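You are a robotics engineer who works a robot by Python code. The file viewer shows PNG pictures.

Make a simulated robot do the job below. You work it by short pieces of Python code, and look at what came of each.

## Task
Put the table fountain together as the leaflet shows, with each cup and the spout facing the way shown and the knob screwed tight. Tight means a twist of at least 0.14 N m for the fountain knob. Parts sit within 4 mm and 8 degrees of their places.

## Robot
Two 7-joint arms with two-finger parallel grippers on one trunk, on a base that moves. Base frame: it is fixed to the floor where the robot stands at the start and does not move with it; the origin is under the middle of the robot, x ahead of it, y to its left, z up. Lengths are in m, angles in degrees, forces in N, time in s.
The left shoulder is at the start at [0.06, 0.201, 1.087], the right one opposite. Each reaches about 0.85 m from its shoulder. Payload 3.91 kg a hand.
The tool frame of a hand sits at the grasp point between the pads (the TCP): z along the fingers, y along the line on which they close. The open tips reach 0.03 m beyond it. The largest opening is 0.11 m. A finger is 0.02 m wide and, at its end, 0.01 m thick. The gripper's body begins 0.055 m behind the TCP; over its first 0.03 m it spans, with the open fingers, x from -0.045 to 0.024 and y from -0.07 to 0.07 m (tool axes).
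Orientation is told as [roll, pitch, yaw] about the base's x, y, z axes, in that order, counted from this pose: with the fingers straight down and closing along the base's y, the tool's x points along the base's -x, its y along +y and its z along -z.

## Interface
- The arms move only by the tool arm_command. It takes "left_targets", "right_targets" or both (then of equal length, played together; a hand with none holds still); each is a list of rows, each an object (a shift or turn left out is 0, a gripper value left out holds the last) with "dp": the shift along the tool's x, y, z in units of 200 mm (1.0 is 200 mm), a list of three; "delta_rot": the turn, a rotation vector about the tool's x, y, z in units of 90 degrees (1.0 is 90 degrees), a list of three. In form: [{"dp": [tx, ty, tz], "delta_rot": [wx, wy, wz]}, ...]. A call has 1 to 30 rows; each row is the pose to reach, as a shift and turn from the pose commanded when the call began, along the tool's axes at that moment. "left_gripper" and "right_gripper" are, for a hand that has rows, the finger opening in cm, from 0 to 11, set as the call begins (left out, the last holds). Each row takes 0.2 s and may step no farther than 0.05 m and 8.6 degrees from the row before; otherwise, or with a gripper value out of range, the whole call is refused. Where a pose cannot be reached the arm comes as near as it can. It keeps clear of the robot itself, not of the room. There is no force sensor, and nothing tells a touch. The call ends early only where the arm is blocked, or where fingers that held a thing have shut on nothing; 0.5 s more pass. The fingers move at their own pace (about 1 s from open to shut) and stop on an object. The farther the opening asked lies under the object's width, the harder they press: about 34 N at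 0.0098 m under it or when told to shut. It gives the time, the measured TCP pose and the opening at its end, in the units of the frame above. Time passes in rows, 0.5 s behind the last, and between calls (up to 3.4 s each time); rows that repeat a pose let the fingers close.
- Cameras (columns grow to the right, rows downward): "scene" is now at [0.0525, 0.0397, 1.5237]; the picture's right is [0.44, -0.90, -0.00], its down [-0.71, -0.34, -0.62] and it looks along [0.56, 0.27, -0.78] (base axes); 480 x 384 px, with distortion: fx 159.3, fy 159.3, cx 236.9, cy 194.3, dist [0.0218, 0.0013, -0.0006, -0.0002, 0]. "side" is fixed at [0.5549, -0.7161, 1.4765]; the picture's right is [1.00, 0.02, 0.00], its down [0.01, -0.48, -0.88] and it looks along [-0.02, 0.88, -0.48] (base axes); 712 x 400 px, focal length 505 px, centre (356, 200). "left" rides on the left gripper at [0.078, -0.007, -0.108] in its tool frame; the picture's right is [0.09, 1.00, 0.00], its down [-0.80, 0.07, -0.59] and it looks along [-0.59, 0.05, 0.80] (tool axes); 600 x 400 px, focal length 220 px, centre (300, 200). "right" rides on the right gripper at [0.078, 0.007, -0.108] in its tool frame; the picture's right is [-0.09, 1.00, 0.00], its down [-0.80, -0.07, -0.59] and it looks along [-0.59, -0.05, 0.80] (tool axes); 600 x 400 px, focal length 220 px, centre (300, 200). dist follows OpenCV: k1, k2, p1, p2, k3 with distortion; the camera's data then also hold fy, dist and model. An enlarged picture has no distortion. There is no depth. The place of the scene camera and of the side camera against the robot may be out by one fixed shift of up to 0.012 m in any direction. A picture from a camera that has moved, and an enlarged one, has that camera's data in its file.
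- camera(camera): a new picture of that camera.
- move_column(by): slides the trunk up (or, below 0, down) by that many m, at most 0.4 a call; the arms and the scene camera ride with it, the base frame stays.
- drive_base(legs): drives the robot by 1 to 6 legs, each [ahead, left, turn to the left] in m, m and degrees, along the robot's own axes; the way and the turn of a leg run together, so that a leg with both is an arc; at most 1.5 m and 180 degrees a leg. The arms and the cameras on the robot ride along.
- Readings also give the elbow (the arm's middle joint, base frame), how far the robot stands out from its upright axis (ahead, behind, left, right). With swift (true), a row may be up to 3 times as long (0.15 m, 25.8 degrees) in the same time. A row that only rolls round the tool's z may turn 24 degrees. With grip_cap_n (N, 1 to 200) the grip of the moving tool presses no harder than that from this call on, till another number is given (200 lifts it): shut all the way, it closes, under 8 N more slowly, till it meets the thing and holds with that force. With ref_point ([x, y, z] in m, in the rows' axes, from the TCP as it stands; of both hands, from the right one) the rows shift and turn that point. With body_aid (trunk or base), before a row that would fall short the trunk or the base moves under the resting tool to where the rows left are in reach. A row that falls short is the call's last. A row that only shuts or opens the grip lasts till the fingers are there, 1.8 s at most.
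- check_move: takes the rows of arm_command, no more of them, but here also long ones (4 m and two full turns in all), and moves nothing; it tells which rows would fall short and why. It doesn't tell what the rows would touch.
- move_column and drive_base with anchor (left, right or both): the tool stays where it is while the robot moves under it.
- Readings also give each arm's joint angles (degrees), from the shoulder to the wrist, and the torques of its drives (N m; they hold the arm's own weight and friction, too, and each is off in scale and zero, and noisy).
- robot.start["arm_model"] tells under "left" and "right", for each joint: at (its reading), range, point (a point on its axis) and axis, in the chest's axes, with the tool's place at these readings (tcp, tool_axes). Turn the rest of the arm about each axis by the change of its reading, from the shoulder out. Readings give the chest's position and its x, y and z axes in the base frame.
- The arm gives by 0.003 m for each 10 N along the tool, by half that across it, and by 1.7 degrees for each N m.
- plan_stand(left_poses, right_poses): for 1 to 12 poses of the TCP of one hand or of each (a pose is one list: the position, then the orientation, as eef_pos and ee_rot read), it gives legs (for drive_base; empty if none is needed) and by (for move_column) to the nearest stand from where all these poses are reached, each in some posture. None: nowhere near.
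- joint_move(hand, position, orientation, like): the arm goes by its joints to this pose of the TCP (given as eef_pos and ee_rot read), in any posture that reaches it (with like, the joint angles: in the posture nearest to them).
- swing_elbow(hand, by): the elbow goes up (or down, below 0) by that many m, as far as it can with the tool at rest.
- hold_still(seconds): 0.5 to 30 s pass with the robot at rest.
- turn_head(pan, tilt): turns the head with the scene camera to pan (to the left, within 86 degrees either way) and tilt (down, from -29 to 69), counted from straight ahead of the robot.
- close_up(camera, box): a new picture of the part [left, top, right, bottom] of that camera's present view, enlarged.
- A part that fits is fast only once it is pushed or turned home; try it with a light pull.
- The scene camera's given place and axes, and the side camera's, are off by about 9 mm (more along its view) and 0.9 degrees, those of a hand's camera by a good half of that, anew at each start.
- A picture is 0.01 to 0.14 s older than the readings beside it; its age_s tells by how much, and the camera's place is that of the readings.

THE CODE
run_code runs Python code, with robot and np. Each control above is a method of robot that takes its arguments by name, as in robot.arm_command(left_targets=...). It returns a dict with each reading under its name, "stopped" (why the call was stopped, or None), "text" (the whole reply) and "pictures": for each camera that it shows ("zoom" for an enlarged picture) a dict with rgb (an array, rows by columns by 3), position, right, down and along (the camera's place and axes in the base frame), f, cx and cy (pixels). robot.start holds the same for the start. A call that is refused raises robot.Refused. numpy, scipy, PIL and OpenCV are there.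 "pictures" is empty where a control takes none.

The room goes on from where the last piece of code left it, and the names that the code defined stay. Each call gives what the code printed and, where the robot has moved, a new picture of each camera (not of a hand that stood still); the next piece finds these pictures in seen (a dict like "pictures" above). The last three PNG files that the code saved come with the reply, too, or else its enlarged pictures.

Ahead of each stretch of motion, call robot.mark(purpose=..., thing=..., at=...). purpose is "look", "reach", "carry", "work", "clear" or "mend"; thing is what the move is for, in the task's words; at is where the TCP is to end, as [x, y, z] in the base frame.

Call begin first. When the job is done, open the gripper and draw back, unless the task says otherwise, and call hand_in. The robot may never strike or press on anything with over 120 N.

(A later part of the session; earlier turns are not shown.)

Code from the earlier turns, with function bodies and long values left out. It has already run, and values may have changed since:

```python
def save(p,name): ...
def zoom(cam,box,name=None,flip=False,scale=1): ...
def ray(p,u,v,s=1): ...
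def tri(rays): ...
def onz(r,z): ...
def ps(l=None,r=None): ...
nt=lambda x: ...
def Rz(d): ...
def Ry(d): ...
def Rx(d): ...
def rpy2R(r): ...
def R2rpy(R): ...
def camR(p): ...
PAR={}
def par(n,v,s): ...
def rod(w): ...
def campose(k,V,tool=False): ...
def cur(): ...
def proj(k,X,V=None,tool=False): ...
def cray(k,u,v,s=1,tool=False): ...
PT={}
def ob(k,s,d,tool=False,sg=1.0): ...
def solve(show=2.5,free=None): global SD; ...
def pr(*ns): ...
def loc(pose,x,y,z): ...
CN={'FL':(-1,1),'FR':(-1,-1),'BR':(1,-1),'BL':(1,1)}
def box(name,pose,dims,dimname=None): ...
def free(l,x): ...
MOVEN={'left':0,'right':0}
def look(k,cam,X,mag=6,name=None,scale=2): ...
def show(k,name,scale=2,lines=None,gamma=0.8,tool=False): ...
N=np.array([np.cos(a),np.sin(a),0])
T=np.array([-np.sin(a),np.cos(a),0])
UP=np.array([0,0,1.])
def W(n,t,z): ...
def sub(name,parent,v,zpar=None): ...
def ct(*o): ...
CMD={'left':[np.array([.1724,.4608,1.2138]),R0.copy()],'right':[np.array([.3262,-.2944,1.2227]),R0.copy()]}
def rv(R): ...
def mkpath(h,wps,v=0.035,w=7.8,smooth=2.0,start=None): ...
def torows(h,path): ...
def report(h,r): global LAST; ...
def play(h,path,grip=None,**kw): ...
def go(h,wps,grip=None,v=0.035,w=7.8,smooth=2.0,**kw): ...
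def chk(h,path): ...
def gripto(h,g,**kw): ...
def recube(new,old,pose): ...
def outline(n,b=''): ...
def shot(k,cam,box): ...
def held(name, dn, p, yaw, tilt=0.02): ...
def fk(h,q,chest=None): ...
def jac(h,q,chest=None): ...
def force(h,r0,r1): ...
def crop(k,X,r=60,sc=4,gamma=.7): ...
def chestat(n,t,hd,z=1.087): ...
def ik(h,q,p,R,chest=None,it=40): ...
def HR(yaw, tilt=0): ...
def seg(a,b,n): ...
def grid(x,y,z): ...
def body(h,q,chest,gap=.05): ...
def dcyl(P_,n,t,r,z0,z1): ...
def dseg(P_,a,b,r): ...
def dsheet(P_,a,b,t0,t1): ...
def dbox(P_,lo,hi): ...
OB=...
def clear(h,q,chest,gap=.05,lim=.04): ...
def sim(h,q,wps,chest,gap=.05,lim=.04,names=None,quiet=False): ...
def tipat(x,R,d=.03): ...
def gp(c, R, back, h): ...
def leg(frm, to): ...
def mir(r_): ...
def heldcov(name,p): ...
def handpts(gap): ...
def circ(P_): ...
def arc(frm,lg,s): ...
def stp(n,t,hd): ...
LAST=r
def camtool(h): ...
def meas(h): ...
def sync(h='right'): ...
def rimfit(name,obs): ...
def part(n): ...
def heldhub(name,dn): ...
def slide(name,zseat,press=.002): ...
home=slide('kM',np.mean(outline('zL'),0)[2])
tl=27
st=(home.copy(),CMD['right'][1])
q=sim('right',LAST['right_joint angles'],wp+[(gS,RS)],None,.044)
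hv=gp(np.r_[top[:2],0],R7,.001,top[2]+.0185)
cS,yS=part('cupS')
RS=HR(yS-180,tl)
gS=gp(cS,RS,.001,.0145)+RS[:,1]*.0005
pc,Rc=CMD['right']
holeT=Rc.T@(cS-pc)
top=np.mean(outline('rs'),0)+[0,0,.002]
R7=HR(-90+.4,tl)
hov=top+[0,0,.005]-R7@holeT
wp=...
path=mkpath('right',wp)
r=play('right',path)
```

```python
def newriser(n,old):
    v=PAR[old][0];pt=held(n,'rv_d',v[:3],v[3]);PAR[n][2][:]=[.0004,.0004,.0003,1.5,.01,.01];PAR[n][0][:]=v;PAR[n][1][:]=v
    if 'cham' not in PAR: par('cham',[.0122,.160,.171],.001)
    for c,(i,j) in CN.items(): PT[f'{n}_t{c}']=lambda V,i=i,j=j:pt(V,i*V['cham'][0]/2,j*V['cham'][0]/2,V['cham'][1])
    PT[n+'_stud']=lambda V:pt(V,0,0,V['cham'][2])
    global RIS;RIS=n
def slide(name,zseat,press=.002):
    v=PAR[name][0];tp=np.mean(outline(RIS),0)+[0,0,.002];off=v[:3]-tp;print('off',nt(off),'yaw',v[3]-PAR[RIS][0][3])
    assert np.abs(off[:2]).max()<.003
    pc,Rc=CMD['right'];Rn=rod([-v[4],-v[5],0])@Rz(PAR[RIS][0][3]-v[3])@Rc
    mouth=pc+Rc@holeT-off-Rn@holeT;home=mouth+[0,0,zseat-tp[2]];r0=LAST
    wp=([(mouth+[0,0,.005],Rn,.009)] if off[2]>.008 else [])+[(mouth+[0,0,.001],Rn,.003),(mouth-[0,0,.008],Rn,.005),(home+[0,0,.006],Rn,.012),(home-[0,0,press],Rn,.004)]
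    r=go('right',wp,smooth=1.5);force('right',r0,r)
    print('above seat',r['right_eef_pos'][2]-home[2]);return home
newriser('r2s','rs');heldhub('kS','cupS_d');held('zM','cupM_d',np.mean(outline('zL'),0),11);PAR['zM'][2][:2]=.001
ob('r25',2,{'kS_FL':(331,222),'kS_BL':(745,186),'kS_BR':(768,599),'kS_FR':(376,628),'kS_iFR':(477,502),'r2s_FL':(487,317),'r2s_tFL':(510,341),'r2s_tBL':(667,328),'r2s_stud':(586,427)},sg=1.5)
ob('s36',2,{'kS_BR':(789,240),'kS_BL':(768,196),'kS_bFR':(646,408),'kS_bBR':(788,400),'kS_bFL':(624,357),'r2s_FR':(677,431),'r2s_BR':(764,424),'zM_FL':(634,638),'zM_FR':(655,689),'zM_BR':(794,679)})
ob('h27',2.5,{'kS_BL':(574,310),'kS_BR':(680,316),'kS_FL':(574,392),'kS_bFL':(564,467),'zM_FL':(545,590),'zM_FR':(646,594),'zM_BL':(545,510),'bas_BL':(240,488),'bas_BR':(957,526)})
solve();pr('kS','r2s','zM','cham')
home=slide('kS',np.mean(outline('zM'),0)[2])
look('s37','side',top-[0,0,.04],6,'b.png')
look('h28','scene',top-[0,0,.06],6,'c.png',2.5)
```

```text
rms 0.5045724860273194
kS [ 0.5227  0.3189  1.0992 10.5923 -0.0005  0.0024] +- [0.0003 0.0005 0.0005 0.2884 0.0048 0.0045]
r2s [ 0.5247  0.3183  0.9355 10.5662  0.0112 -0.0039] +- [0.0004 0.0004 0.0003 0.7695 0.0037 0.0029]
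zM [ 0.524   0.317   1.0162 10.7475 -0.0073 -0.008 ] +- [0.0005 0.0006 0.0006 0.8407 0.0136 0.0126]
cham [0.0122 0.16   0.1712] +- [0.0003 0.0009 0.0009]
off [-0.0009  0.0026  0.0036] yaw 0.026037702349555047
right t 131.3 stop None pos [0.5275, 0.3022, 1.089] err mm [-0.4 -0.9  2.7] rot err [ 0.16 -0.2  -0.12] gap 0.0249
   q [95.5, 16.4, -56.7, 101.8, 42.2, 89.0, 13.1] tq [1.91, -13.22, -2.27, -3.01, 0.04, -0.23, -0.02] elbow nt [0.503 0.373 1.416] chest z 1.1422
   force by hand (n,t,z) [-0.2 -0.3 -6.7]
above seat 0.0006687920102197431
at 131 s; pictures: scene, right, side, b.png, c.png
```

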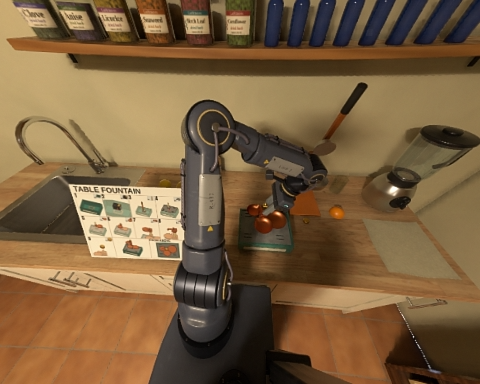

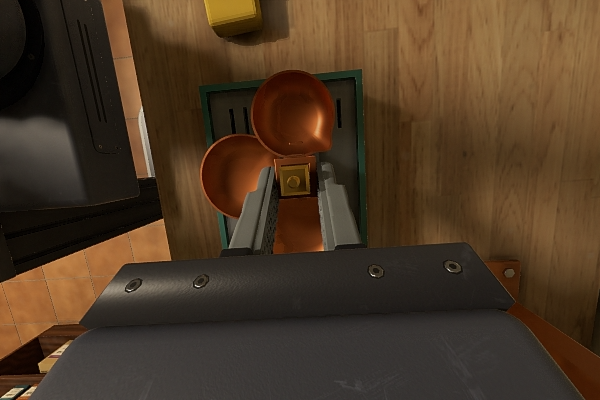

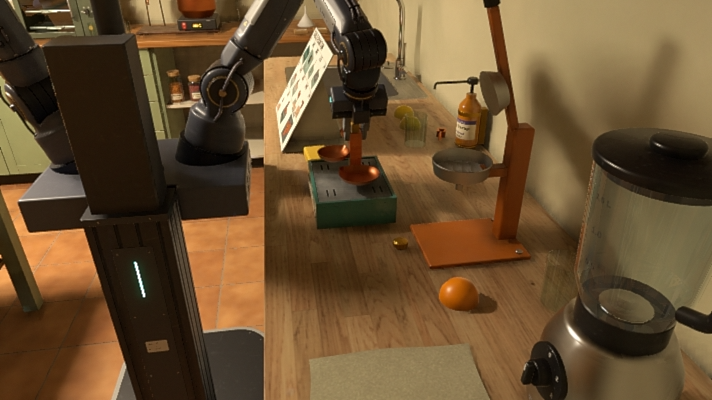

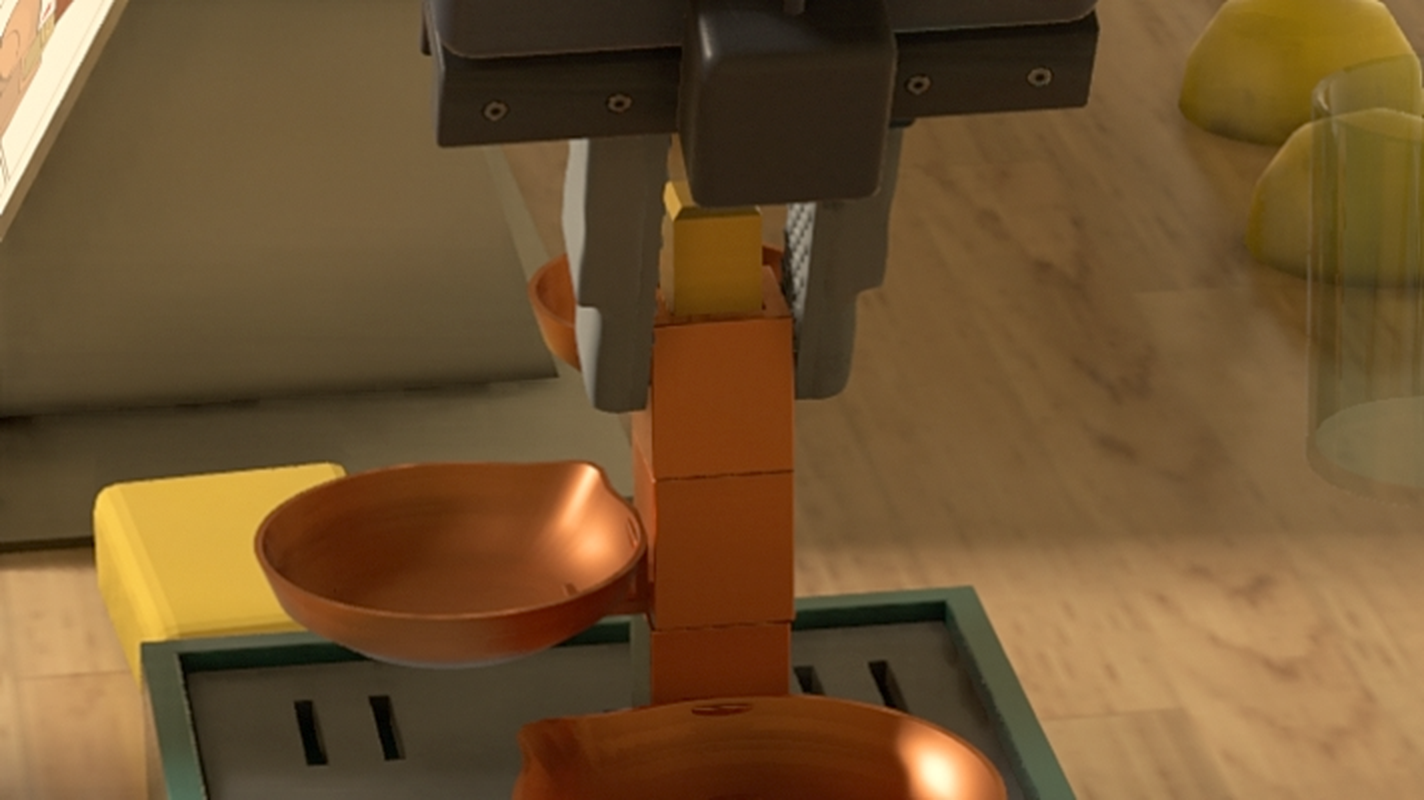

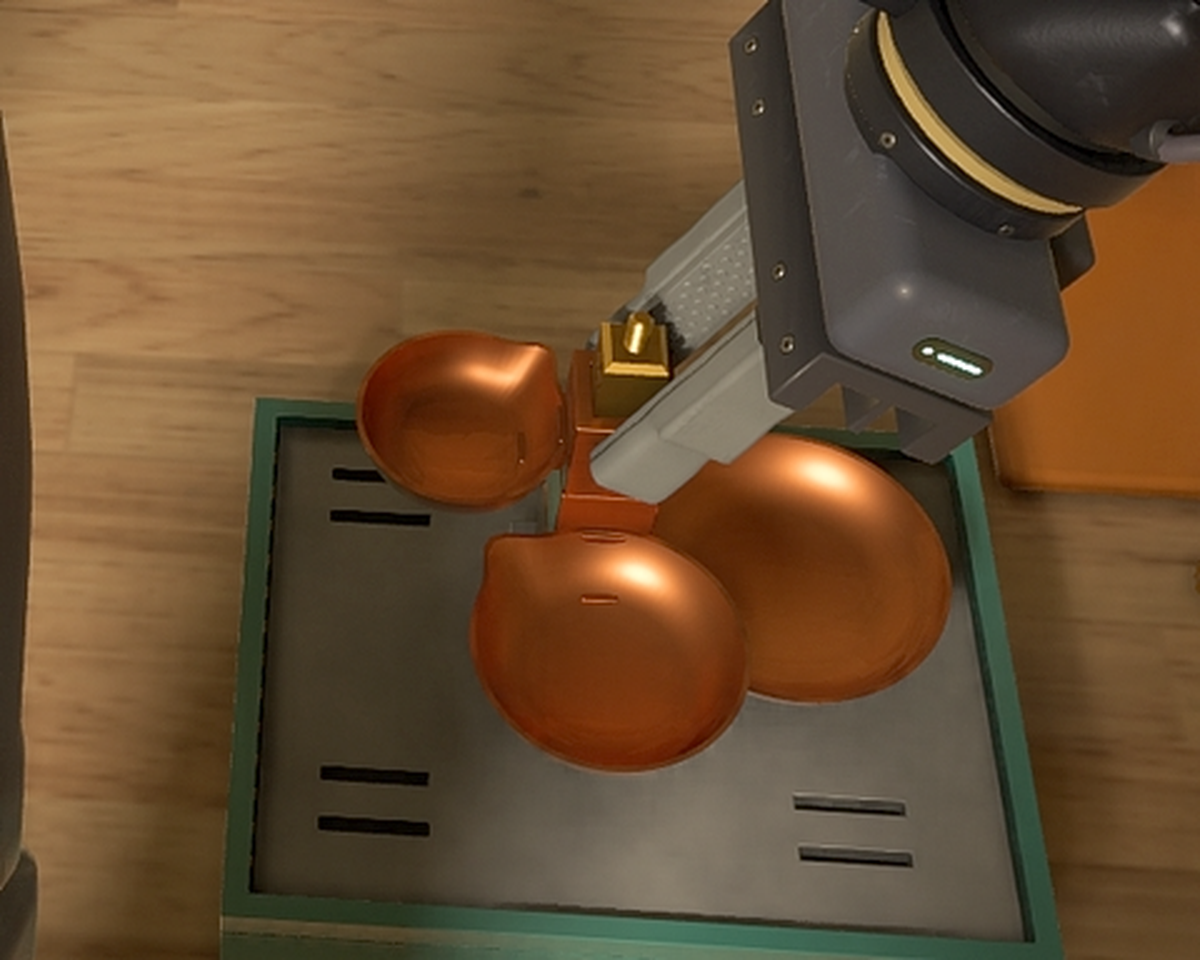

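```python
def handpts(gap):
    f=grid([-.01,.01],[-gap/2-.01,-gap/2,gap/2,gap/2+.01],[.03,.02,.01]);f2=grid([-.011,.011],[-gap/2-.016,gap/2+.016],[.004,-.02,-.05])
    b=grid([-.026,0,.026],np.linspace(-.059,.059,9),[-.055,-.075,-.1]);b2=grid([-.046],np.linspace(-.02,.02,4),[-.055,-.08,-.105])
    return np.vstack([f,f2,b,b2])
pm,Rm_=meas('right')
def intool(r_,ax,val):
    o,d=Rm_.T@(r_[0]-pm),Rm_.T@r_[1];return o+d*(val-o[ax])/d[ax]
print('rail',[intool(cray('s37',u,v,2),0,-.024) for u,v in[(438,146),(1089,107),(430,20),(1098,10)]])
def ont(r_,t): o,d=r_;return nt(o+d*(t-o@T)/(d@T))
print('bottle',[ont(cray('s3',u,v,2),.469) for u,v in[(1133,130),(1326,150),(1143,85),(1323,95),(1200,28),(1275,33),(1108,380),(1298,388)]])
cP,yP=part('spout');print(nt(cP),yP)
RP=HR(yP-90,-2);gP=tipat(cP+[0,0,.0045]+HR(yP-90)[:,0]*.003,RP)
mid=W(.76,.555,1.17);Rmid=HR(yP-90+5,0)
back=[(gP+[0,0,.08],RP),(W(.85,.565,1.11),RP),(mid,Rmid)]
for j3 in(-10,10,25,40,55):
    q,e=ik('right',[75,52,j3,40,-15,70,134],gP,RP);print(j3,q.round(0),round(e,4),nt(fk('right',q)[2][3]).round(3),clear('right',q,None,.04,.07))
```

```text
rail [array([-0.024 , -0.0555, -0.0575]), array([-0.024 ,  0.0546, -0.057 ]), array([-0.024 , -0.0576, -0.0869]), array([-0.024 ,  0.0535, -0.0799])]
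bottle [array([0.9007, 0.469 , 1.0169]), array([0.9717, 0.469 , 1.0056]), array([0.9027, 0.469 , 1.0328]), array([0.9682, 0.469 , 1.0256]), array([0.921 , 0.469 , 1.0518]), array([0.9482, 0.469 , 1.0486]), array([0.9005, 0.469 , 0.9246]), array([0.9721, 0.469 , 0.9166])]
[0.89   0.558  0.9106] -22.28828390161497
-10 [ 71.  54.  -1.  34.  -7.  74. 132.] 0.0 [0.612 0.472 1.24 ] {'upper/leaflet': 0.01, 'elbow/leaflet': 0.022, 'fore/leaflet': 0.038, 'fore/bottle': 0.053, 'fore/nozzle': 0.054, 'fore/wall': 0.044, 'wrist/glass': 0.058, 'wrist/bottle': 0.031, 'wrist/nozzle': 0.048, 'wrist/wall': 0.05, 'cam/wall': 0.028, 'hand/glass': 0.031, 'hand/bottle': 0.014, 'hand/nozzle': 0.054, 'hand/lemon': 0.038, 'hand/wall': 0.027}
10 [ 74.  54.   9.  34. -16.  75. 134.] 0.0 [0.616 0.458 1.238] {'upper/leaflet': 0.017, 'elbow/leaflet': 0.028, 'fore/leaflet': 0.045, 'fore/bottle': 0.053, 'fore/nozzle': 0.052, 'fore/wall': 0.044, 'wrist/glass': 0.058, 'wrist/bottle': 0.031, 'wrist/nozzle': 0.048, 'wrist/wall': 0.05, 'cam/wall': 0.028, 'hand/glass': 0.031, 'hand/bottle': 0.014, 'hand/nozzle': 0.054, 'hand/lemon': 0.038, 'hand/wall': 0.027}
25 [ 76.  55.  16.  34. -23.  76. 136.] 0.0 [0.619 0.449 1.235] {'upper/leaflet': 0.021, 'elbow/leaflet': 0.032, 'fore/leaflet': 0.049, 'fore/bottle': 0.053, 'fore/nozzle': 0.05, 'fore/wall': 0.044, 'wrist/glass': 0.058, 'wrist/bottle': 0.031, 'wrist/nozzle': 0.048, 'wrist/wall': 0.05, 'cam/wall': 0.028, 'hand/glass': 0.031, 'hand/bottle': 0.014, 'hand/nozzle': 0.054, 'hand/lemon': 0.038, 'hand/wall': 0.027}
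40 [ 78.  55.  24.  34. -29.  77. 138.] 0.0 [0.622 0.439 1.23 ] {'upper/leaflet': 0.026, 'elbow/leaflet': 0.037, 'fore/leaflet': 0.054, 'fore/bottle': 0.053, 'fore/nozzle': 0.048, 'fore/wall': 0.044, 'wrist/glass': 0.058, 'wrist/bottle': 0.031, 'wrist/nozzle': 0.048, 'wrist/wall': 0.05, 'cam/wall': 0.028, 'hand/glass': 0.031, 'hand/bottle': 0.014, 'hand/nozzle': 0.054, 'hand/lemon': 0.038, 'hand/wall': 0.027}
55 [ 80.  56.  32.  34. -36.  78. 140.] 0.0001 [0.625 0.43  1.225] {'upper/leaflet': 0.03, 'elbow/leaflet': 0.042, 'fore/leaflet': 0.059, 'fore/bottle': 0.053, 'fore/nozzle': 0.045, 'fore/wall': 0.044, 'wrist/glass': 0.058, 'wrist/bottle': 0.031, 'wrist/nozzle': 0.048, 'wrist/wall': 0.05, 'cam/wall': 0.028, 'hand/glass': 0.031, 'hand/bottle': 0.014, 'hand/nozzle': 0.054, 'hand/lemon': 0.038, 'hand/wall': 0.027}
at 131 s; pictures: none, as the robot has not moved
```

```python
RP=HR(yP-90,-1);gP=tipat(cP+[0,0,.0045]+HR(yP-90)[:,0]*.004,RP)
qg,e=ik('right',[81,56,36,35,-38,78,141],gP,RP);print(qg.round(0),clear('right',qg,None,.04,.04))
mid=W(.76,.555,1.16);Rmid=HR(yP-90+5,0)
qm=sim('right',qg,[(gP+[0,0,.08],RP),(W(.86,.567,1.10),RP),(mid,Rmid)],None,.04)
st=(home.copy(),CMD['right'][1])
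up=[(home+[0,0,.03]-.003*T,None,.02),(home+[0,0,.085],HR(-90,20))]
qs=sim('right',LAST['right_joint angles'],up,None,.04)
for s in np.linspace(0,1,11):
    q=qs+s*(qm-qs);f_=fk('right',q);print(nt(f_[0]).round(3),'wrist',nt(f_[2][5]).round(2),clear('right',q,None,.04,.06))
print('carry')
R8=HR(90,-1);hv=np.r_[top[:2],top[2]+.04]
sim('right',qg,[(gP+[0,0,.08],RP),(W(.86,.567,1.10),RP),(W(.76,.54,1.16),HR(yP-90+30,-1)),(W(.68,.40,1.17),HR(-10,-1)),(hv+[0,0,.03],R8),(hv-[0,0,.025],R8)],None,.026,lim=.05)
```

```text
[ 82.  56.  35.  35. -39.  77. 141.] {'upper/leaflet': 0.035, 'wrist/bottle': 0.03, 'cam/wall': 0.029, 'hand/glass': 0.031, 'hand/bottle': 0.014, 'hand/lemon': 0.038, 'hand/wall': 0.027}
0 [ 81  50  36  31 -38  86 139]  elb [0.62 0.43 1.26] {'upper/leaflet': 0.039, 'wrist/bottle': 0.037, 'cam/wall': 0.029, 'hand/bottle': 0.014, 'hand/nozzle': 0.035, 'hand/wall': 0.027}
1 [ 82  40  38  39 -35  90 142]  elb [0.59 0.41 1.31] {'cam/wall': 0.039, 'hand/bottle': 0.035, 'hand/nozzle': 0.036, 'hand/wall': 0.038}
2 [ 95  18  44  68 -25  82 143]  elb [0.51 0.37 1.41] {}
0 [ 95  13 -58  99  40  92  16]  elb [0.49 0.38 1.42] {'hand/riser': 0.007}
1 [ 86   1 -59  96  28  90  30]  elb [0.42 0.38 1.46] {'hand/riser': 0.014}
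[0.575 0.2   1.173] wrist [0.57 0.13 1.37] {'hand/riser': 0.037}
[0.6   0.222 1.162] wrist [0.62 0.16 1.36] {'hand/riser': 0.026}
[0.624 0.247 1.152] wrist [0.67 0.2  1.35] {'hand/riser': 0.029}
[0.648 0.275 1.142] wrist [0.7  0.24 1.34] {'hand/riser': 0.055}
[0.671 0.306 1.134] wrist [0.73 0.29 1.33] {}
[0.693 0.342 1.128] wrist [0.75 0.34 1.32] {}
[0.713 0.38  1.125] wrist [0.77 0.39 1.32] {}
[0.73  0.422 1.126] wrist [0.77 0.44 1.33] {}
[0.743 0.466 1.132] wrist [0.77 0.48 1.33] {'hand/nozzle': 0.052}
[0.753 0.511 1.143] wrist [0.77 0.52 1.35] {'hand/nozzle': 0.053}
[0.76  0.555 1.16 ] wrist [0.76 0.56 1.37] {'fore/shelf': 0.058}
carry
0 [ 81  50  36  31 -38  86 139]  elb [0.62 0.43 1.26] {'upper/leaflet': 0.039, 'fore/wall': 0.045, 'wrist/bottle': 0.037, 'wrist/nozzle': 0.046, 'cam/wall': 0.029, 'hand/glass': 0.041, 'hand/bottle': 0.014, 'hand/nozzle': 0.035, 'hand/lemon': 0.049, 'hand/wall': 0.027}
1 [ 82  40  38  39 -35  90 142]  elb [0.59 0.41 1.31] {'cam/wall': 0.039, 'hand/bottle': 0.035, 'hand/nozzle': 0.036, 'hand/wall': 0.038}
2 [100  18  48  69 -26  82 118]  elb [0.51 0.37 1.41] {}
3 [129  -8  37  94   6  71   7]  elb [0.38 0.41 1.47] {}
4 [ 126  -11   -7  105   14   72 -135]  elb [0.37 0.42 1.47] {'hand/riser': 0.029}
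5 [ 125   -7   -6  111   15   61 -136]  elb [0.38 0.41 1.47] {'hand/riser': 0.004}
at 131 s; pictures: none, as the robot has not moved
```

```python
up=[(home+[0,0,.03]-.003*T,None,.02),(home+[0,0,.095],HR(-90,20))]
robot.mark(purpose='clear',thing='small cup',at=(home+[0,0,.095]).tolist())
r=play('right',[st]*3+mkpath('right',up,start=st),4.0);sync()
look('s38','side',top-[0,0,.04],6,'b.png')
look('r26','right',top-[0,0,.04],2.5,'c.png')
robot.mark(purpose='reach',thing='spout',at=gP.tolist())
r=robot.joint_move(hand='right',position=mid.tolist(),orientation=R2rpy(Rmid).tolist(),like=[float(x) for x in qm])
CMD['right']=[mid.copy(),Rmid.copy()];MOVEN['right']+=1;report('right',r);print(r['text'][-300:])
HIST=[];sync()
sim('right',LAST['right_joint angles'],[(W(.86,.567,1.10),RP),(gP+[0,0,.08],RP),(gP,RP)],None,.04)
```

```text
right t 134.2 stop None pos [0.5273, 0.3042, 1.1827] err mm [-0.6  1.1 -0.6] rot err [ 0.27 -0.33 -0.12] gap 0.0402
   q [86.8, -0.4, -58.2, 94.8, 27.4, 91.4, 30.5] tq [1.56, -11.95, -2.06, -4.4, 0.32, 0.18, -0.03] elbow nt [0.414 0.381 1.46 ] chest z 1.142
   sync [-0.1  0.  -0.1] [ 0.01 -0.02 -0.01]
right t 137.6 stop None pos [0.6436, 0.6882, 1.1591] err mm [-0.4  2.  -0.9] rot err [-0.08  0.21  0.01] gap 0.0402
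   q [91.8, 17.2, 39.4, 68.2, -22.3, 81.8, 141.9] tq [-0.4, -21.99, 2.2, -4.86, 0.04, 0.02, 0.0] elbow nt [0.506 0.381 1.411] chest z 1.1415
1.411]
trunk travel left (down, up): [-0.586, 0.004]
robot x, y, heading: [0.0382, 0.3381, 100.3]
stands out: [0.333, 0.287, 0.458, 0.721]
chest position: [0.038, 0.3385, 1.1415]
chest axes: [[-0.1817, 0.9834, -0.0005], [-0.9834, -0.1817, 0.0007], [0.0006, 0.0006, 1.0]]
head pan, tilt: [-86.0, 48.0]
   sync [-0.4  1.9 -0.9] [-0.12  0.17 -0.05]
0 [ 81  39  35  40 -33  89 142]  elb [0.59 0.42 1.31] {}
1 [ 80  49  33  32 -35  85 139]  elb [0.62 0.43 1.26] {'cam/wall': 0.029, 'hand/bottle': 0.033, 'hand/nozzle': 0.035, 'hand/wall': 0.027}
2 [ 81  55  32  36 -36  76 140]  elb [0.63 0.43 1.23] {'cam/wall': 0.029, 'hand/bottle': 0.014, 'hand/nozzle': 0.035, 'hand/wall': 0.027, 'upper/leaflet': 0.034, 'wrist/bottle': 0.03, 'hand/glass': 0.031, 'hand/lemon': 0.038}
at 138 s; pictures: scene, right, side, b.png, c.png
```

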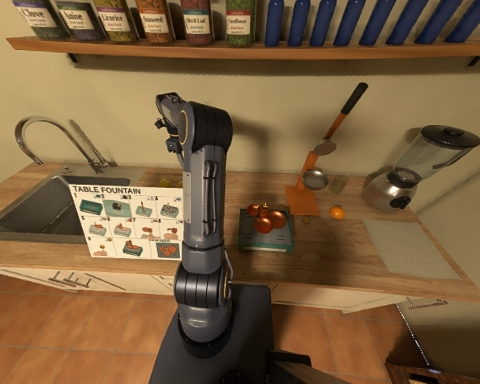

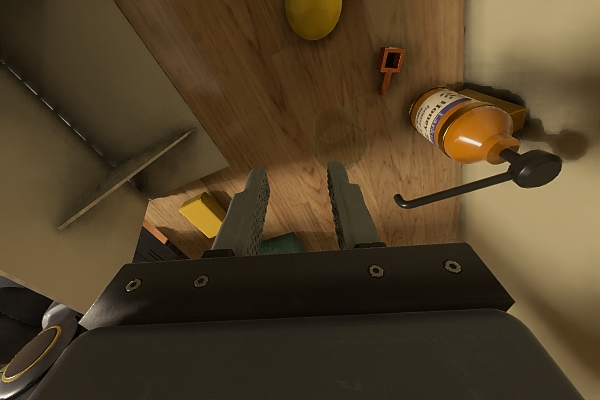

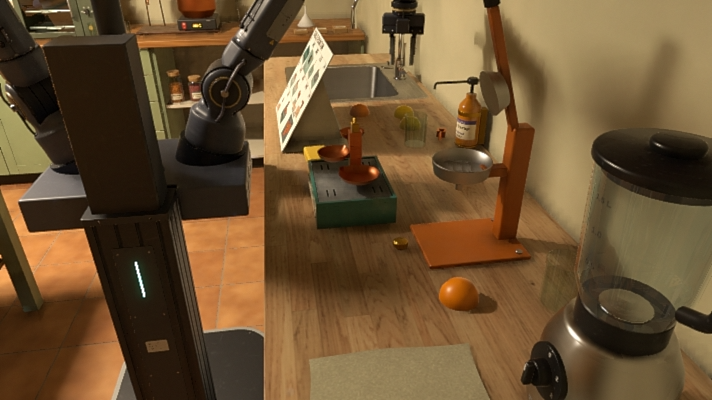

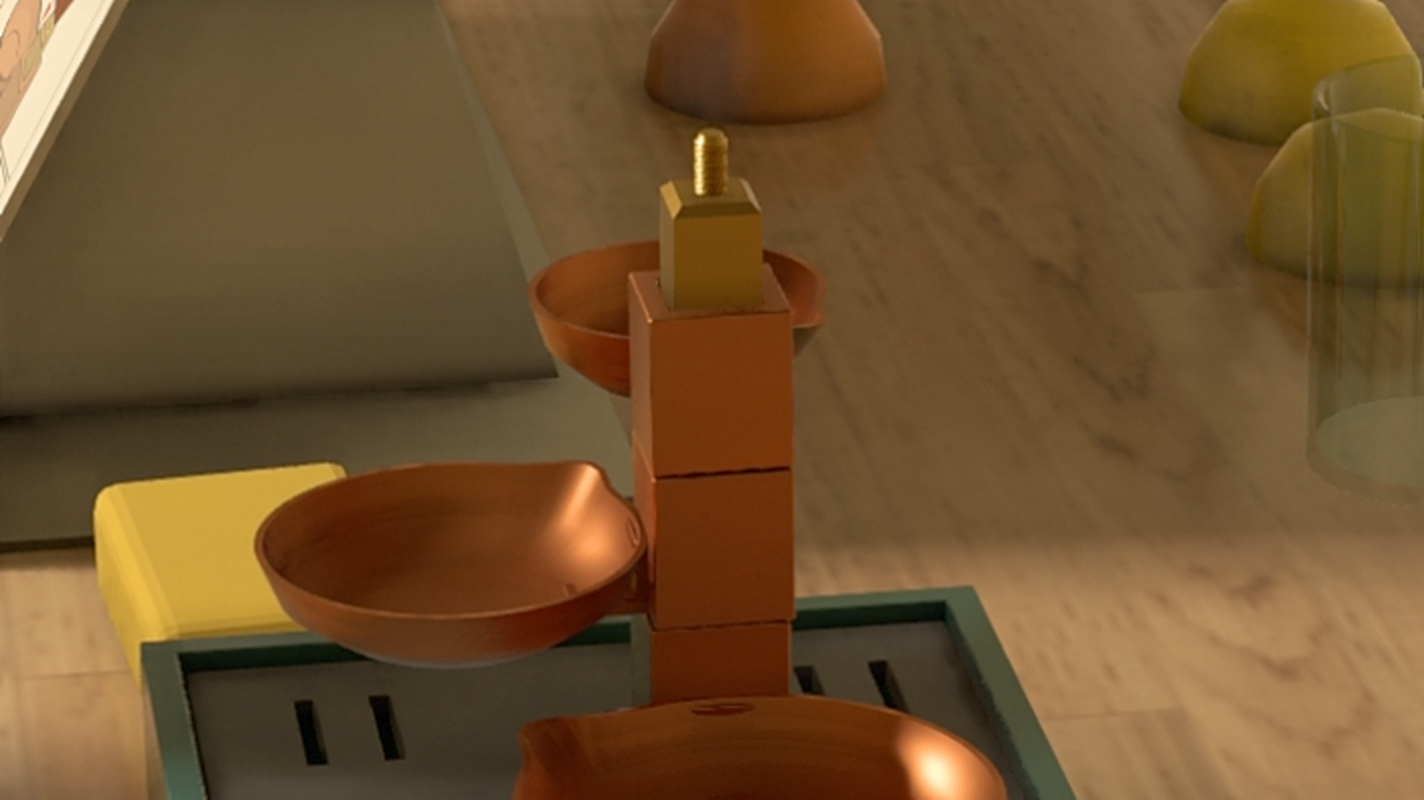

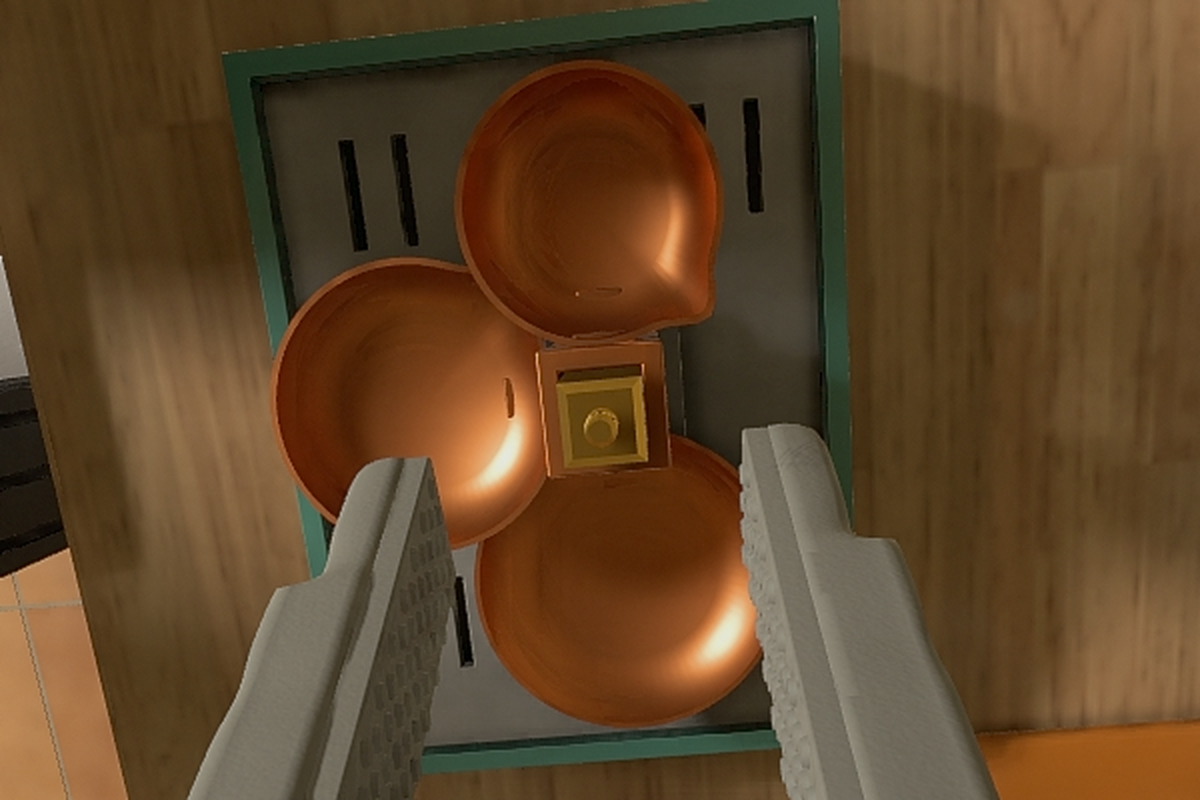

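```python
def ring(n,t,r,z): return [W(n+r*np.cos(a),t+r*np.sin(a),z) for a in np.linspace(0,2*np.pi,40)]
shot('r27','right',[290,20,590,220])
show('r27','a.png',2.5,[outline('spout'),ring(.935,.469,.034,1.01),ring(.934,.468,.016,1.108),ring(.796,.503,.034,1.001),[W(.833,.471,1.09),W(.935,.468,1.1)],[W(.984,.3,.911),W(.984,.65,.911)]])
wp=[(W(.86,.57,1.10),RP),(gP+[0,0,.10]+.003*T,RP,.025),(gP+[0,0,.04],RP,.02)]
path=mkpath('right',wp);chk('right',path+[(gP,RP)])
```

```text
12 every row is in reach
at 138 s; pictures: scene, side, a.png
```

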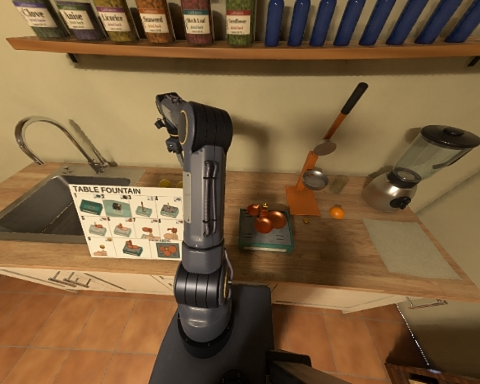

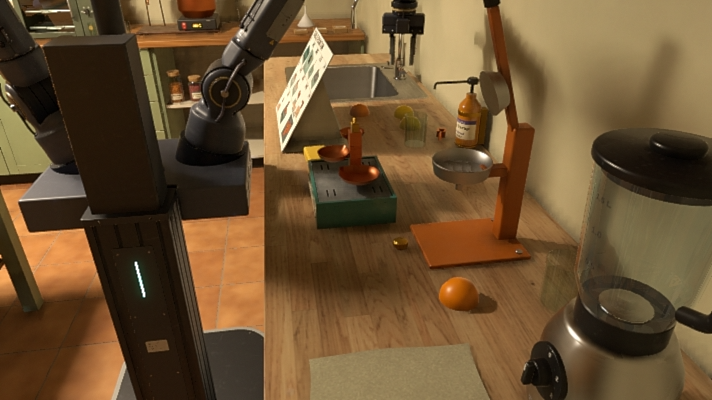

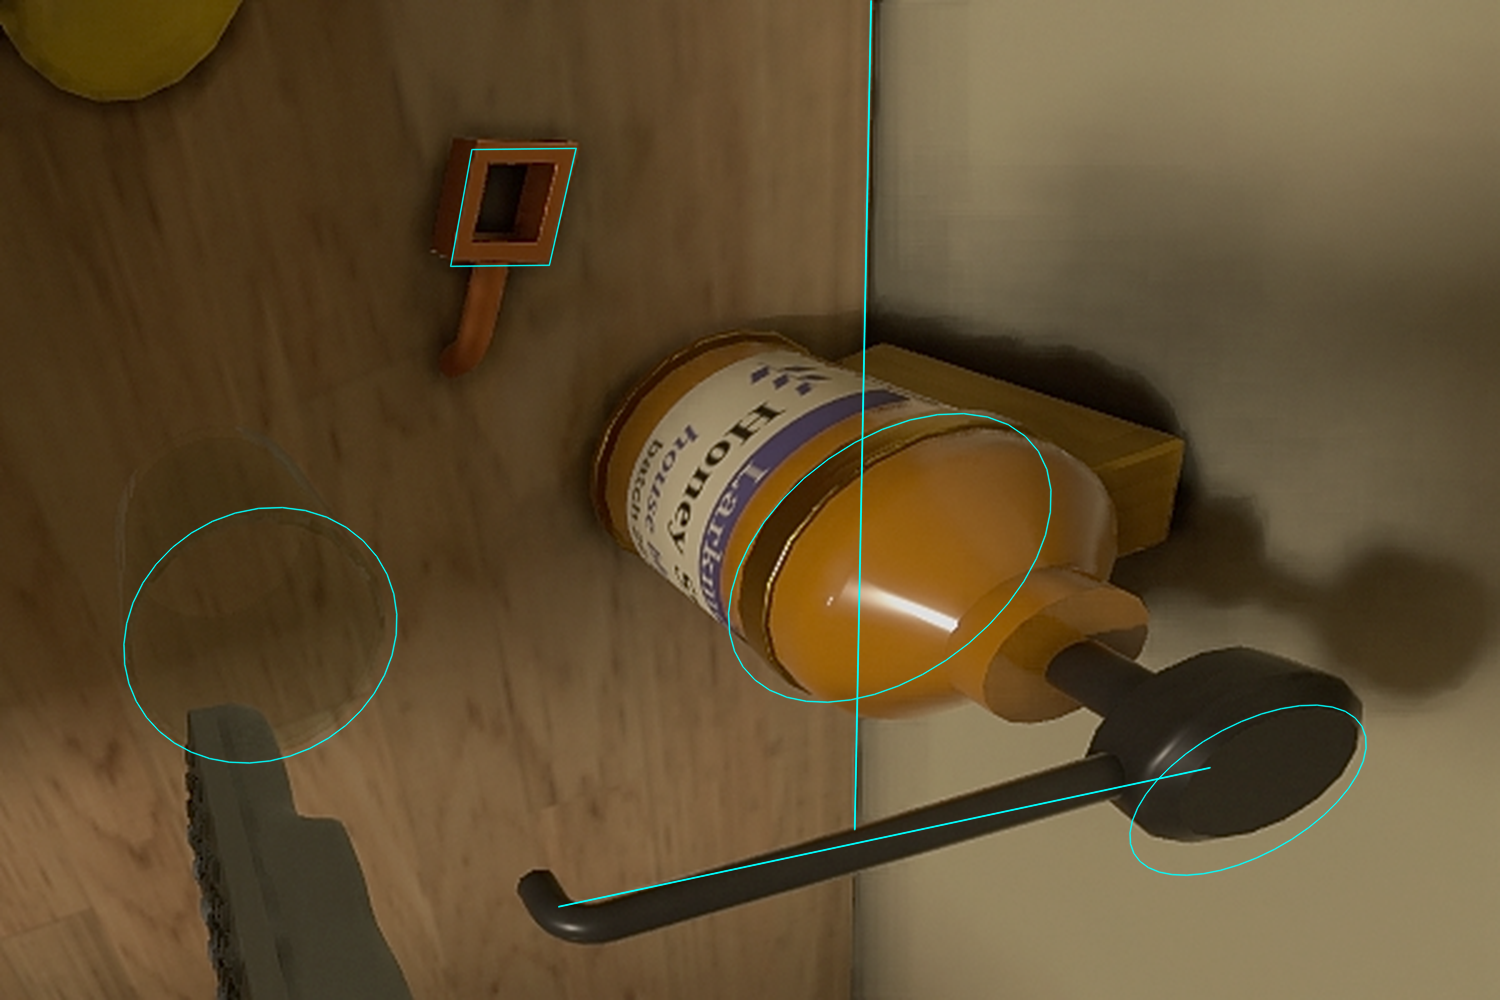

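```python
ob('r27',2.5,{'spout_FL':(472,144),'spout_BL':(578,143),'spout_BR':(551,263),'spout_FR':(451,263)})
r=play('right',path);sync()
sim('right',LAST['right_joint angles'],[(gP,RP)],None,.04)
look('r28','right',cP+[0,0,.02],2.5);show('r28','a.png',2,[outline('spout')])
shot('h29','scene',[130,110,270,222]);show('h29','b.png',2.5)
shot('s39','side',[270,0,540,152]);show('s39','c.png',2)
```

```text
right t 141.1 stop None pos [0.7722, 0.7162, 0.9855] err mm [ 0.2 -1.5  0.4] rot err [ 0.1  -0.02  0.11] gap 0.0402
   q [81.1, 51.3, 31.9, 35.5, -34.1, 79.8, 139.3] tq [-0.97, -31.6, 1.78, -4.07, 0.02, -0.07, 0.04] elbow nt [0.619 0.426 1.253] chest z 1.1414
   sync [ 0.3 -0.6  0.5] [ 0.01 -0.03 -0.03]
0 [ 81  55  31  36 -35  76 140]  elb [0.63 0.43 1.23] {'upper/leaflet': 0.034, 'wrist/bottle': 0.03, 'cam/wall': 0.029, 'hand/glass': 0.031, 'hand/bottle': 0.013, 'hand/nozzle': 0.04, 'hand/wall': 0.027, 'hand/lemon': 0.038}
at 141 s; pictures: scene, right, side, a.png, b.png, c.png
```

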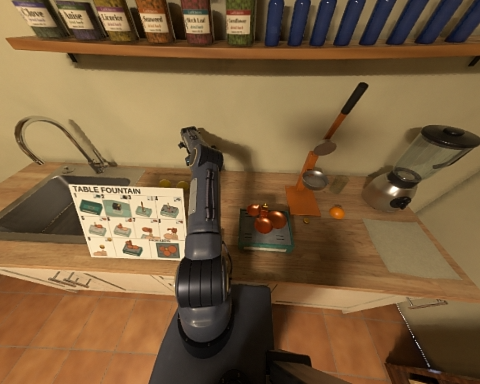

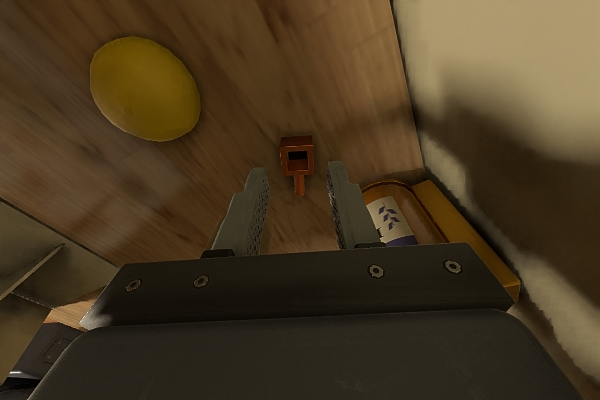

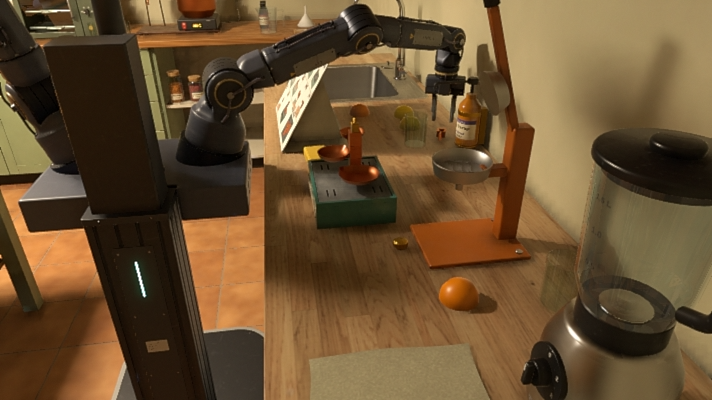

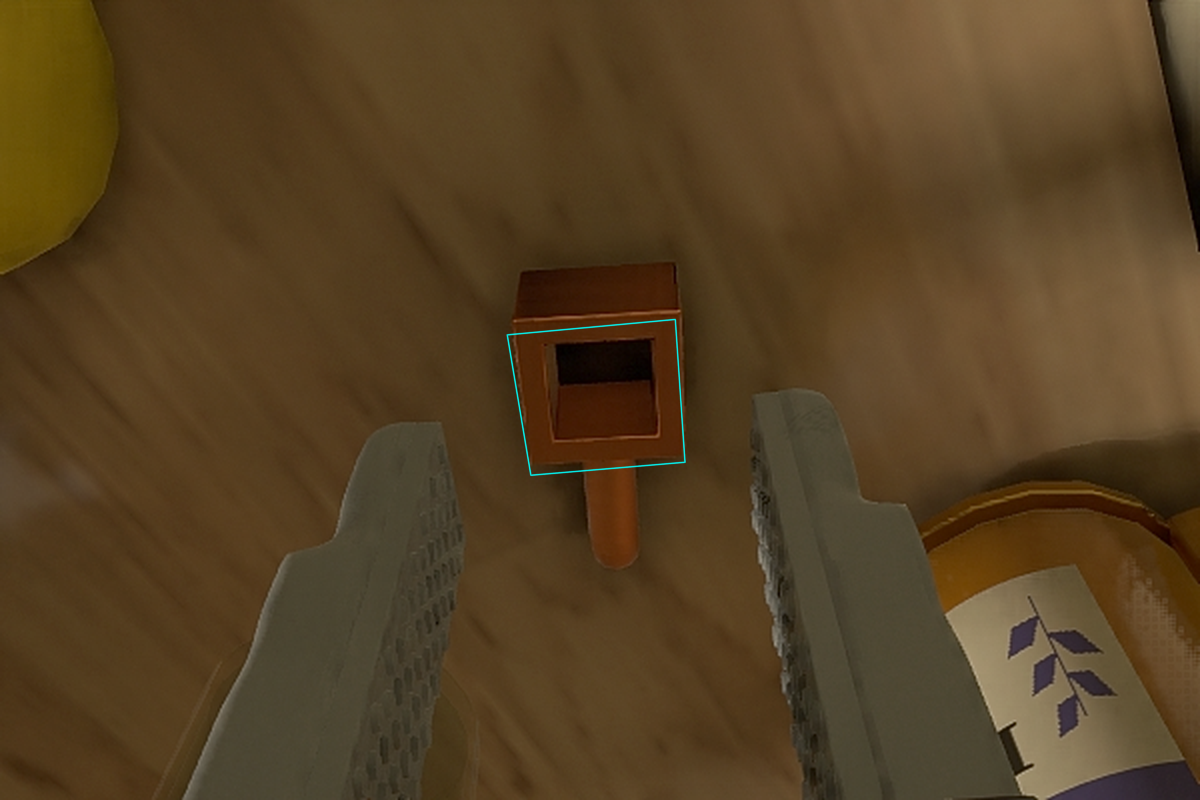

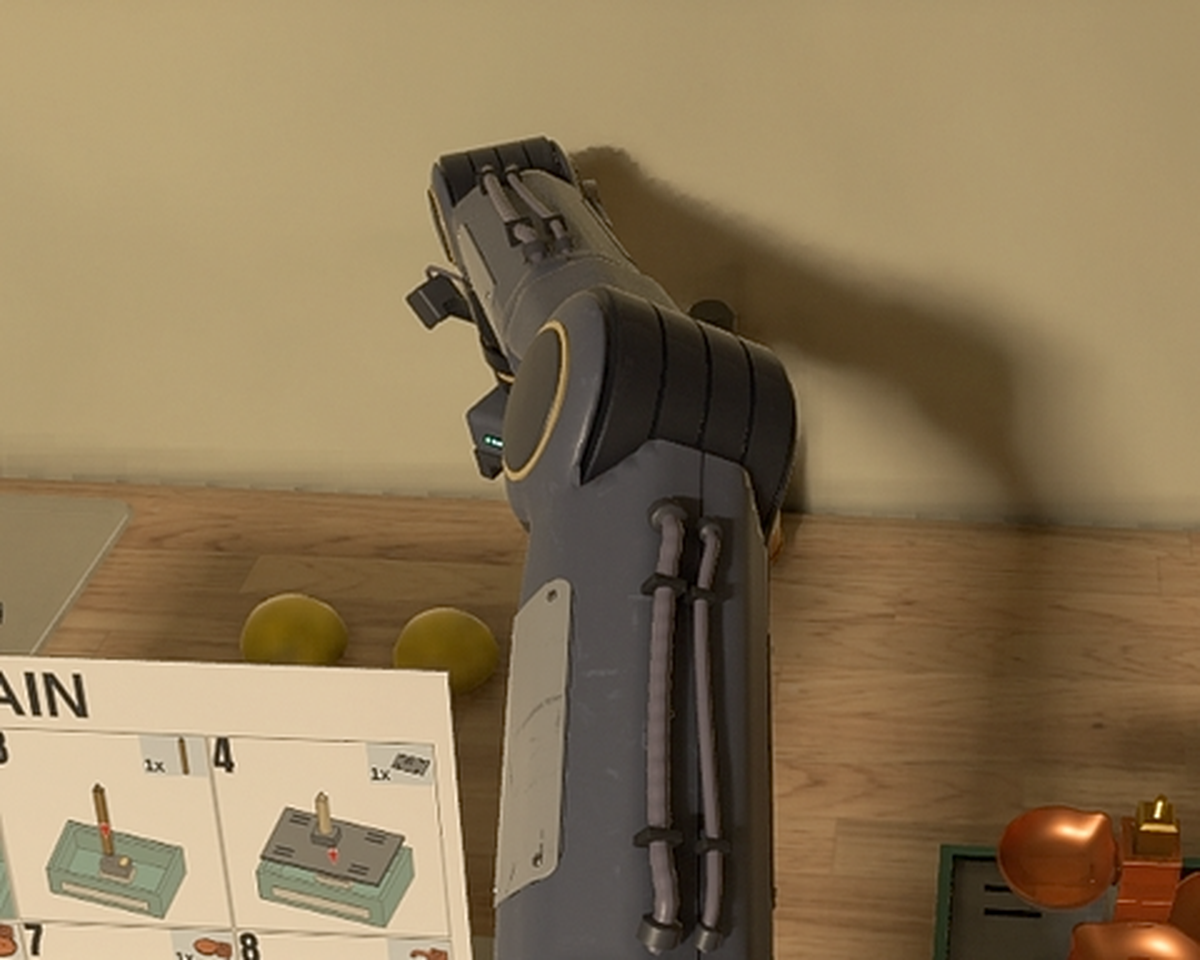

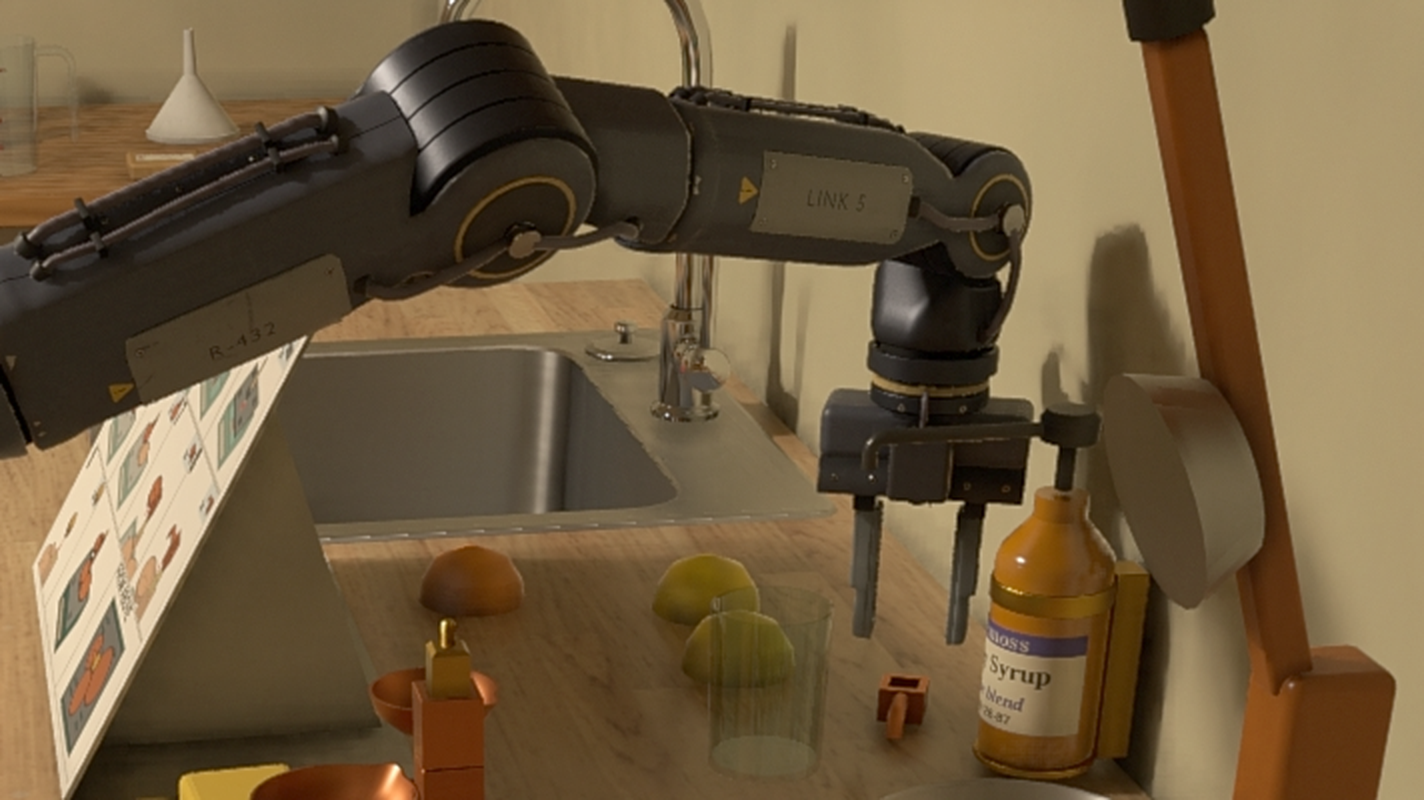

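```python
ob('r28',2,{'spout_FL':(513,320),'spout_BL':(682,311),'spout_BR':(686,458),'spout_FR':(531,466),'spout_bFL':(521,271),'spout_bBL':(677,262)})
solve();pr('spout','spout_d')
f_=fk('right',LAST['right_joint angles']);Wr,a6=f_[2][5],f_[3][5];print(nt(Wr),nt(a6))
x,e=tri([cray('s39',1014,218,2),(Wr,a6)]);print('cable hub',nt(x),e,np.linalg.norm(x-Wr))
sg_=np.sign((x-Wr)@a6);nrm=np.cross(a6,UP)
for u,v in[(1017,260),(1012,305),(992,338)]:
    o,d=cray('s39',u,v,2);s=((Wr+sg_*a6*np.linalg.norm(x-Wr)-o)@a6)/(d@a6);y=nt(o+s*d)-[0,0,.04];print(y,OB['bottle'](y[None]),OB['nozzle'](y[None]))
cP,yP=part('spout');RP=HR(yP-90,-1);gP=tipat(cP+[0,0,.0048]+HR(yP-90)[:,0]*.004,RP);print(nt(cP),yP,nt(gP-CMD['right'][0]))
sim('right',LAST['right_joint angles'],[(gP,RP)],None,.04)
```

```text
rms 0.509752721158817
spout [  0.7716   0.7141 -12.9722] +- [0.0004 0.0005 0.3767]
spout_d [0.0259 0.0258 0.0193] +- [0.0002 0.0003 0.0003]
[0.8929 0.5632 1.1916] [-0.4551  0.8904 -0.0074]
cable hub [0.9147 0.5209 1.1925] [0.0006103697447585515, 0.0006103164922636324] 0.0475913011551309
[0.9195 0.5232 1.1315] [0.045] [0.0539]
[0.919  0.5227 1.1088] [0.0408] [0.0452]
[0.9076 0.5168 1.0937] [0.0395] [0.0381]
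[0.8905 0.5587 0.9105] -23.652204902550583 [ 0.0005  0.0013 -0.0403]
0 [ 81  55  31  36 -35  76 141]  elb [0.63 0.43 1.23] {'upper/leaflet': 0.033, 'wrist/bottle': 0.031, 'cam/wall': 0.026, 'hand/glass': 0.032, 'hand/bottle': 0.013, 'hand/wall': 0.026, 'hand/lemon': 0.038}
at 141 s; pictures: none, as the robot has not moved
```

```python
r0=LAST
r=go('right',[(gP,RP)],v=.011,smooth=1.5);force('right',r0,r);sync()
r=gripto('right',0)
assert .023<r['right_finger_gap']<.028
look('r29','right',cP+[0,0,.02],2.5);show('r29','a.png',2,[outline('spout')])
pc,Rc=CMD['right'];holeT=Rc.T@(cP-pc);holeT[1]=0;print(holeT)
top=np.mean(outline(RIS),0)+[0,0,.002]
R8=HR(90,-1);hov=top+[0,0,.005]-R8@holeT
robot.mark(purpose='carry',thing='spout',at=(hov-[0,0,.025]).tolist())
wp=[(pc+[0,0,.04]+.002*T,RP,.016),(pc+[0,0,.10]+.006*T-.008*N,RP,.025),(W(.85,.57,1.105),HR(yP-90+5,-1)),(W(.75,.53,1.16),HR(yP-90+32,-1))]
path=mkpath('right',wp);chk('right',path);sim('right',LAST['right_joint angles'],wp,None,.026)
r=play('right',path);sync()
wp=[(W(.68,.40,1.17),HR(-10,-1)),(hov+[0,0,.032]+.02*T+.015*N,HR(70,-1)),(hov+[0,0,.027],R8,.03),(hov,R8,.011)]
path=mkpath('right',wp,w=8.2);chk('right',path);sim('right',LAST['right_joint angles'],wp+[(hov-[0,0,.025],R8)],None,.026)
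```

```text
right t 142.7 stop None pos [0.7739, 0.7179, 0.9456] err mm [ 1.3 -0.6  0.3] rot err [-0.   -0.    0.37] gap 0.0402
   q [80.9, 54.8, 30.3, 35.7, -34.0, 76.1, 140.5] tq [-0.82, -31.98, 1.9, -3.96, 0.03, -0.03, 0.03] elbow nt [0.623 0.428 1.234] chest z 1.1414
   force by hand (n,t,z) [-0.2 -0.1  0.5]
   sync [-0.1 -0.1  0.2] [-0.01  0.03  0.11]
right t 143.4 stop None pos [0.7738, 0.7184, 0.9454] err mm [ 1.3  0.  -0.1] rot err [-0.04  0.19 -0.24] gap 0.0254
   q [80.7, 54.9, 30.2, 35.4, -34.0, 76.3, 140.9] tq [-0.92, -31.97, 2.0, -4.11, -0.06, -0.09, 0.04] elbow nt [0.625 0.427 1.231] chest z 1.1414
[-0.0038  0.      0.035 ]
13 every row is in reach
0 [ 80  52  31  34 -34  80 141]  elb [0.62 0.43 1.25] {'upper/leaflet': 0.035, 'wrist/bottle': 0.033, 'cam/wall': 0.026, 'hand/glass': 0.035, 'hand/bottle': 0.013, 'hand/wall': 0.026, 'hand/nozzle': 0.037}
1 [ 79  47  31  34 -33  86 141]  elb [0.61 0.43 1.28] {'cam/wall': 0.029, 'hand/bottle': 0.02, 'hand/nozzle': 0.039, 'hand/wall': 0.029}
2 [ 81  37  34  43 -31  88 139]  elb [0.58 0.41 1.33] {}
3 [ 99  14  42  73 -21  80 114]  elb [0.49 0.37 1.42] {}
right t 147.0 stop None pos [0.6387, 0.6586, 1.1602] err mm [-0.1 -1.2  0.2] rot err [ 0.13 -0.06 -0.13] gap 0.0253
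   q [99.1, 13.4, 42.2, 73.3, -20.4, 79.6, 113.4] tq [-0.38, -20.09, 1.92, -5.2, -0.04, -0.1, 0.02] elbow nt [0.488 0.371 1.423] chest z 1.1411
   sync [ 0.  -0.2  0.2] [ 0.03 -0.01 -0.03]
26 every row is in reach
0 [121  -8  30  94   4  71   8]  elb [0.38 0.41 1.47] {}
1 [ 121  -11   -7  104   12   72 -111]  elb [0.36 0.42 1.47] {'hand/riser': 0.03}
2 [ 120  -10  -13  105   13   71 -135]  elb [0.37 0.41 1.47] {'hand/riser': 0.026}
3 [ 119   -9  -12  108   13   66 -136]  elb [0.38 0.41 1.47] {'hand/riser': 0.001}
4 [ 119   -7  -12  111   14   61 -137]  elb [0.39 0.4  1.47] {'hand/riser': 0.001}
at 147 s; pictures: scene, right, side, a.png
```

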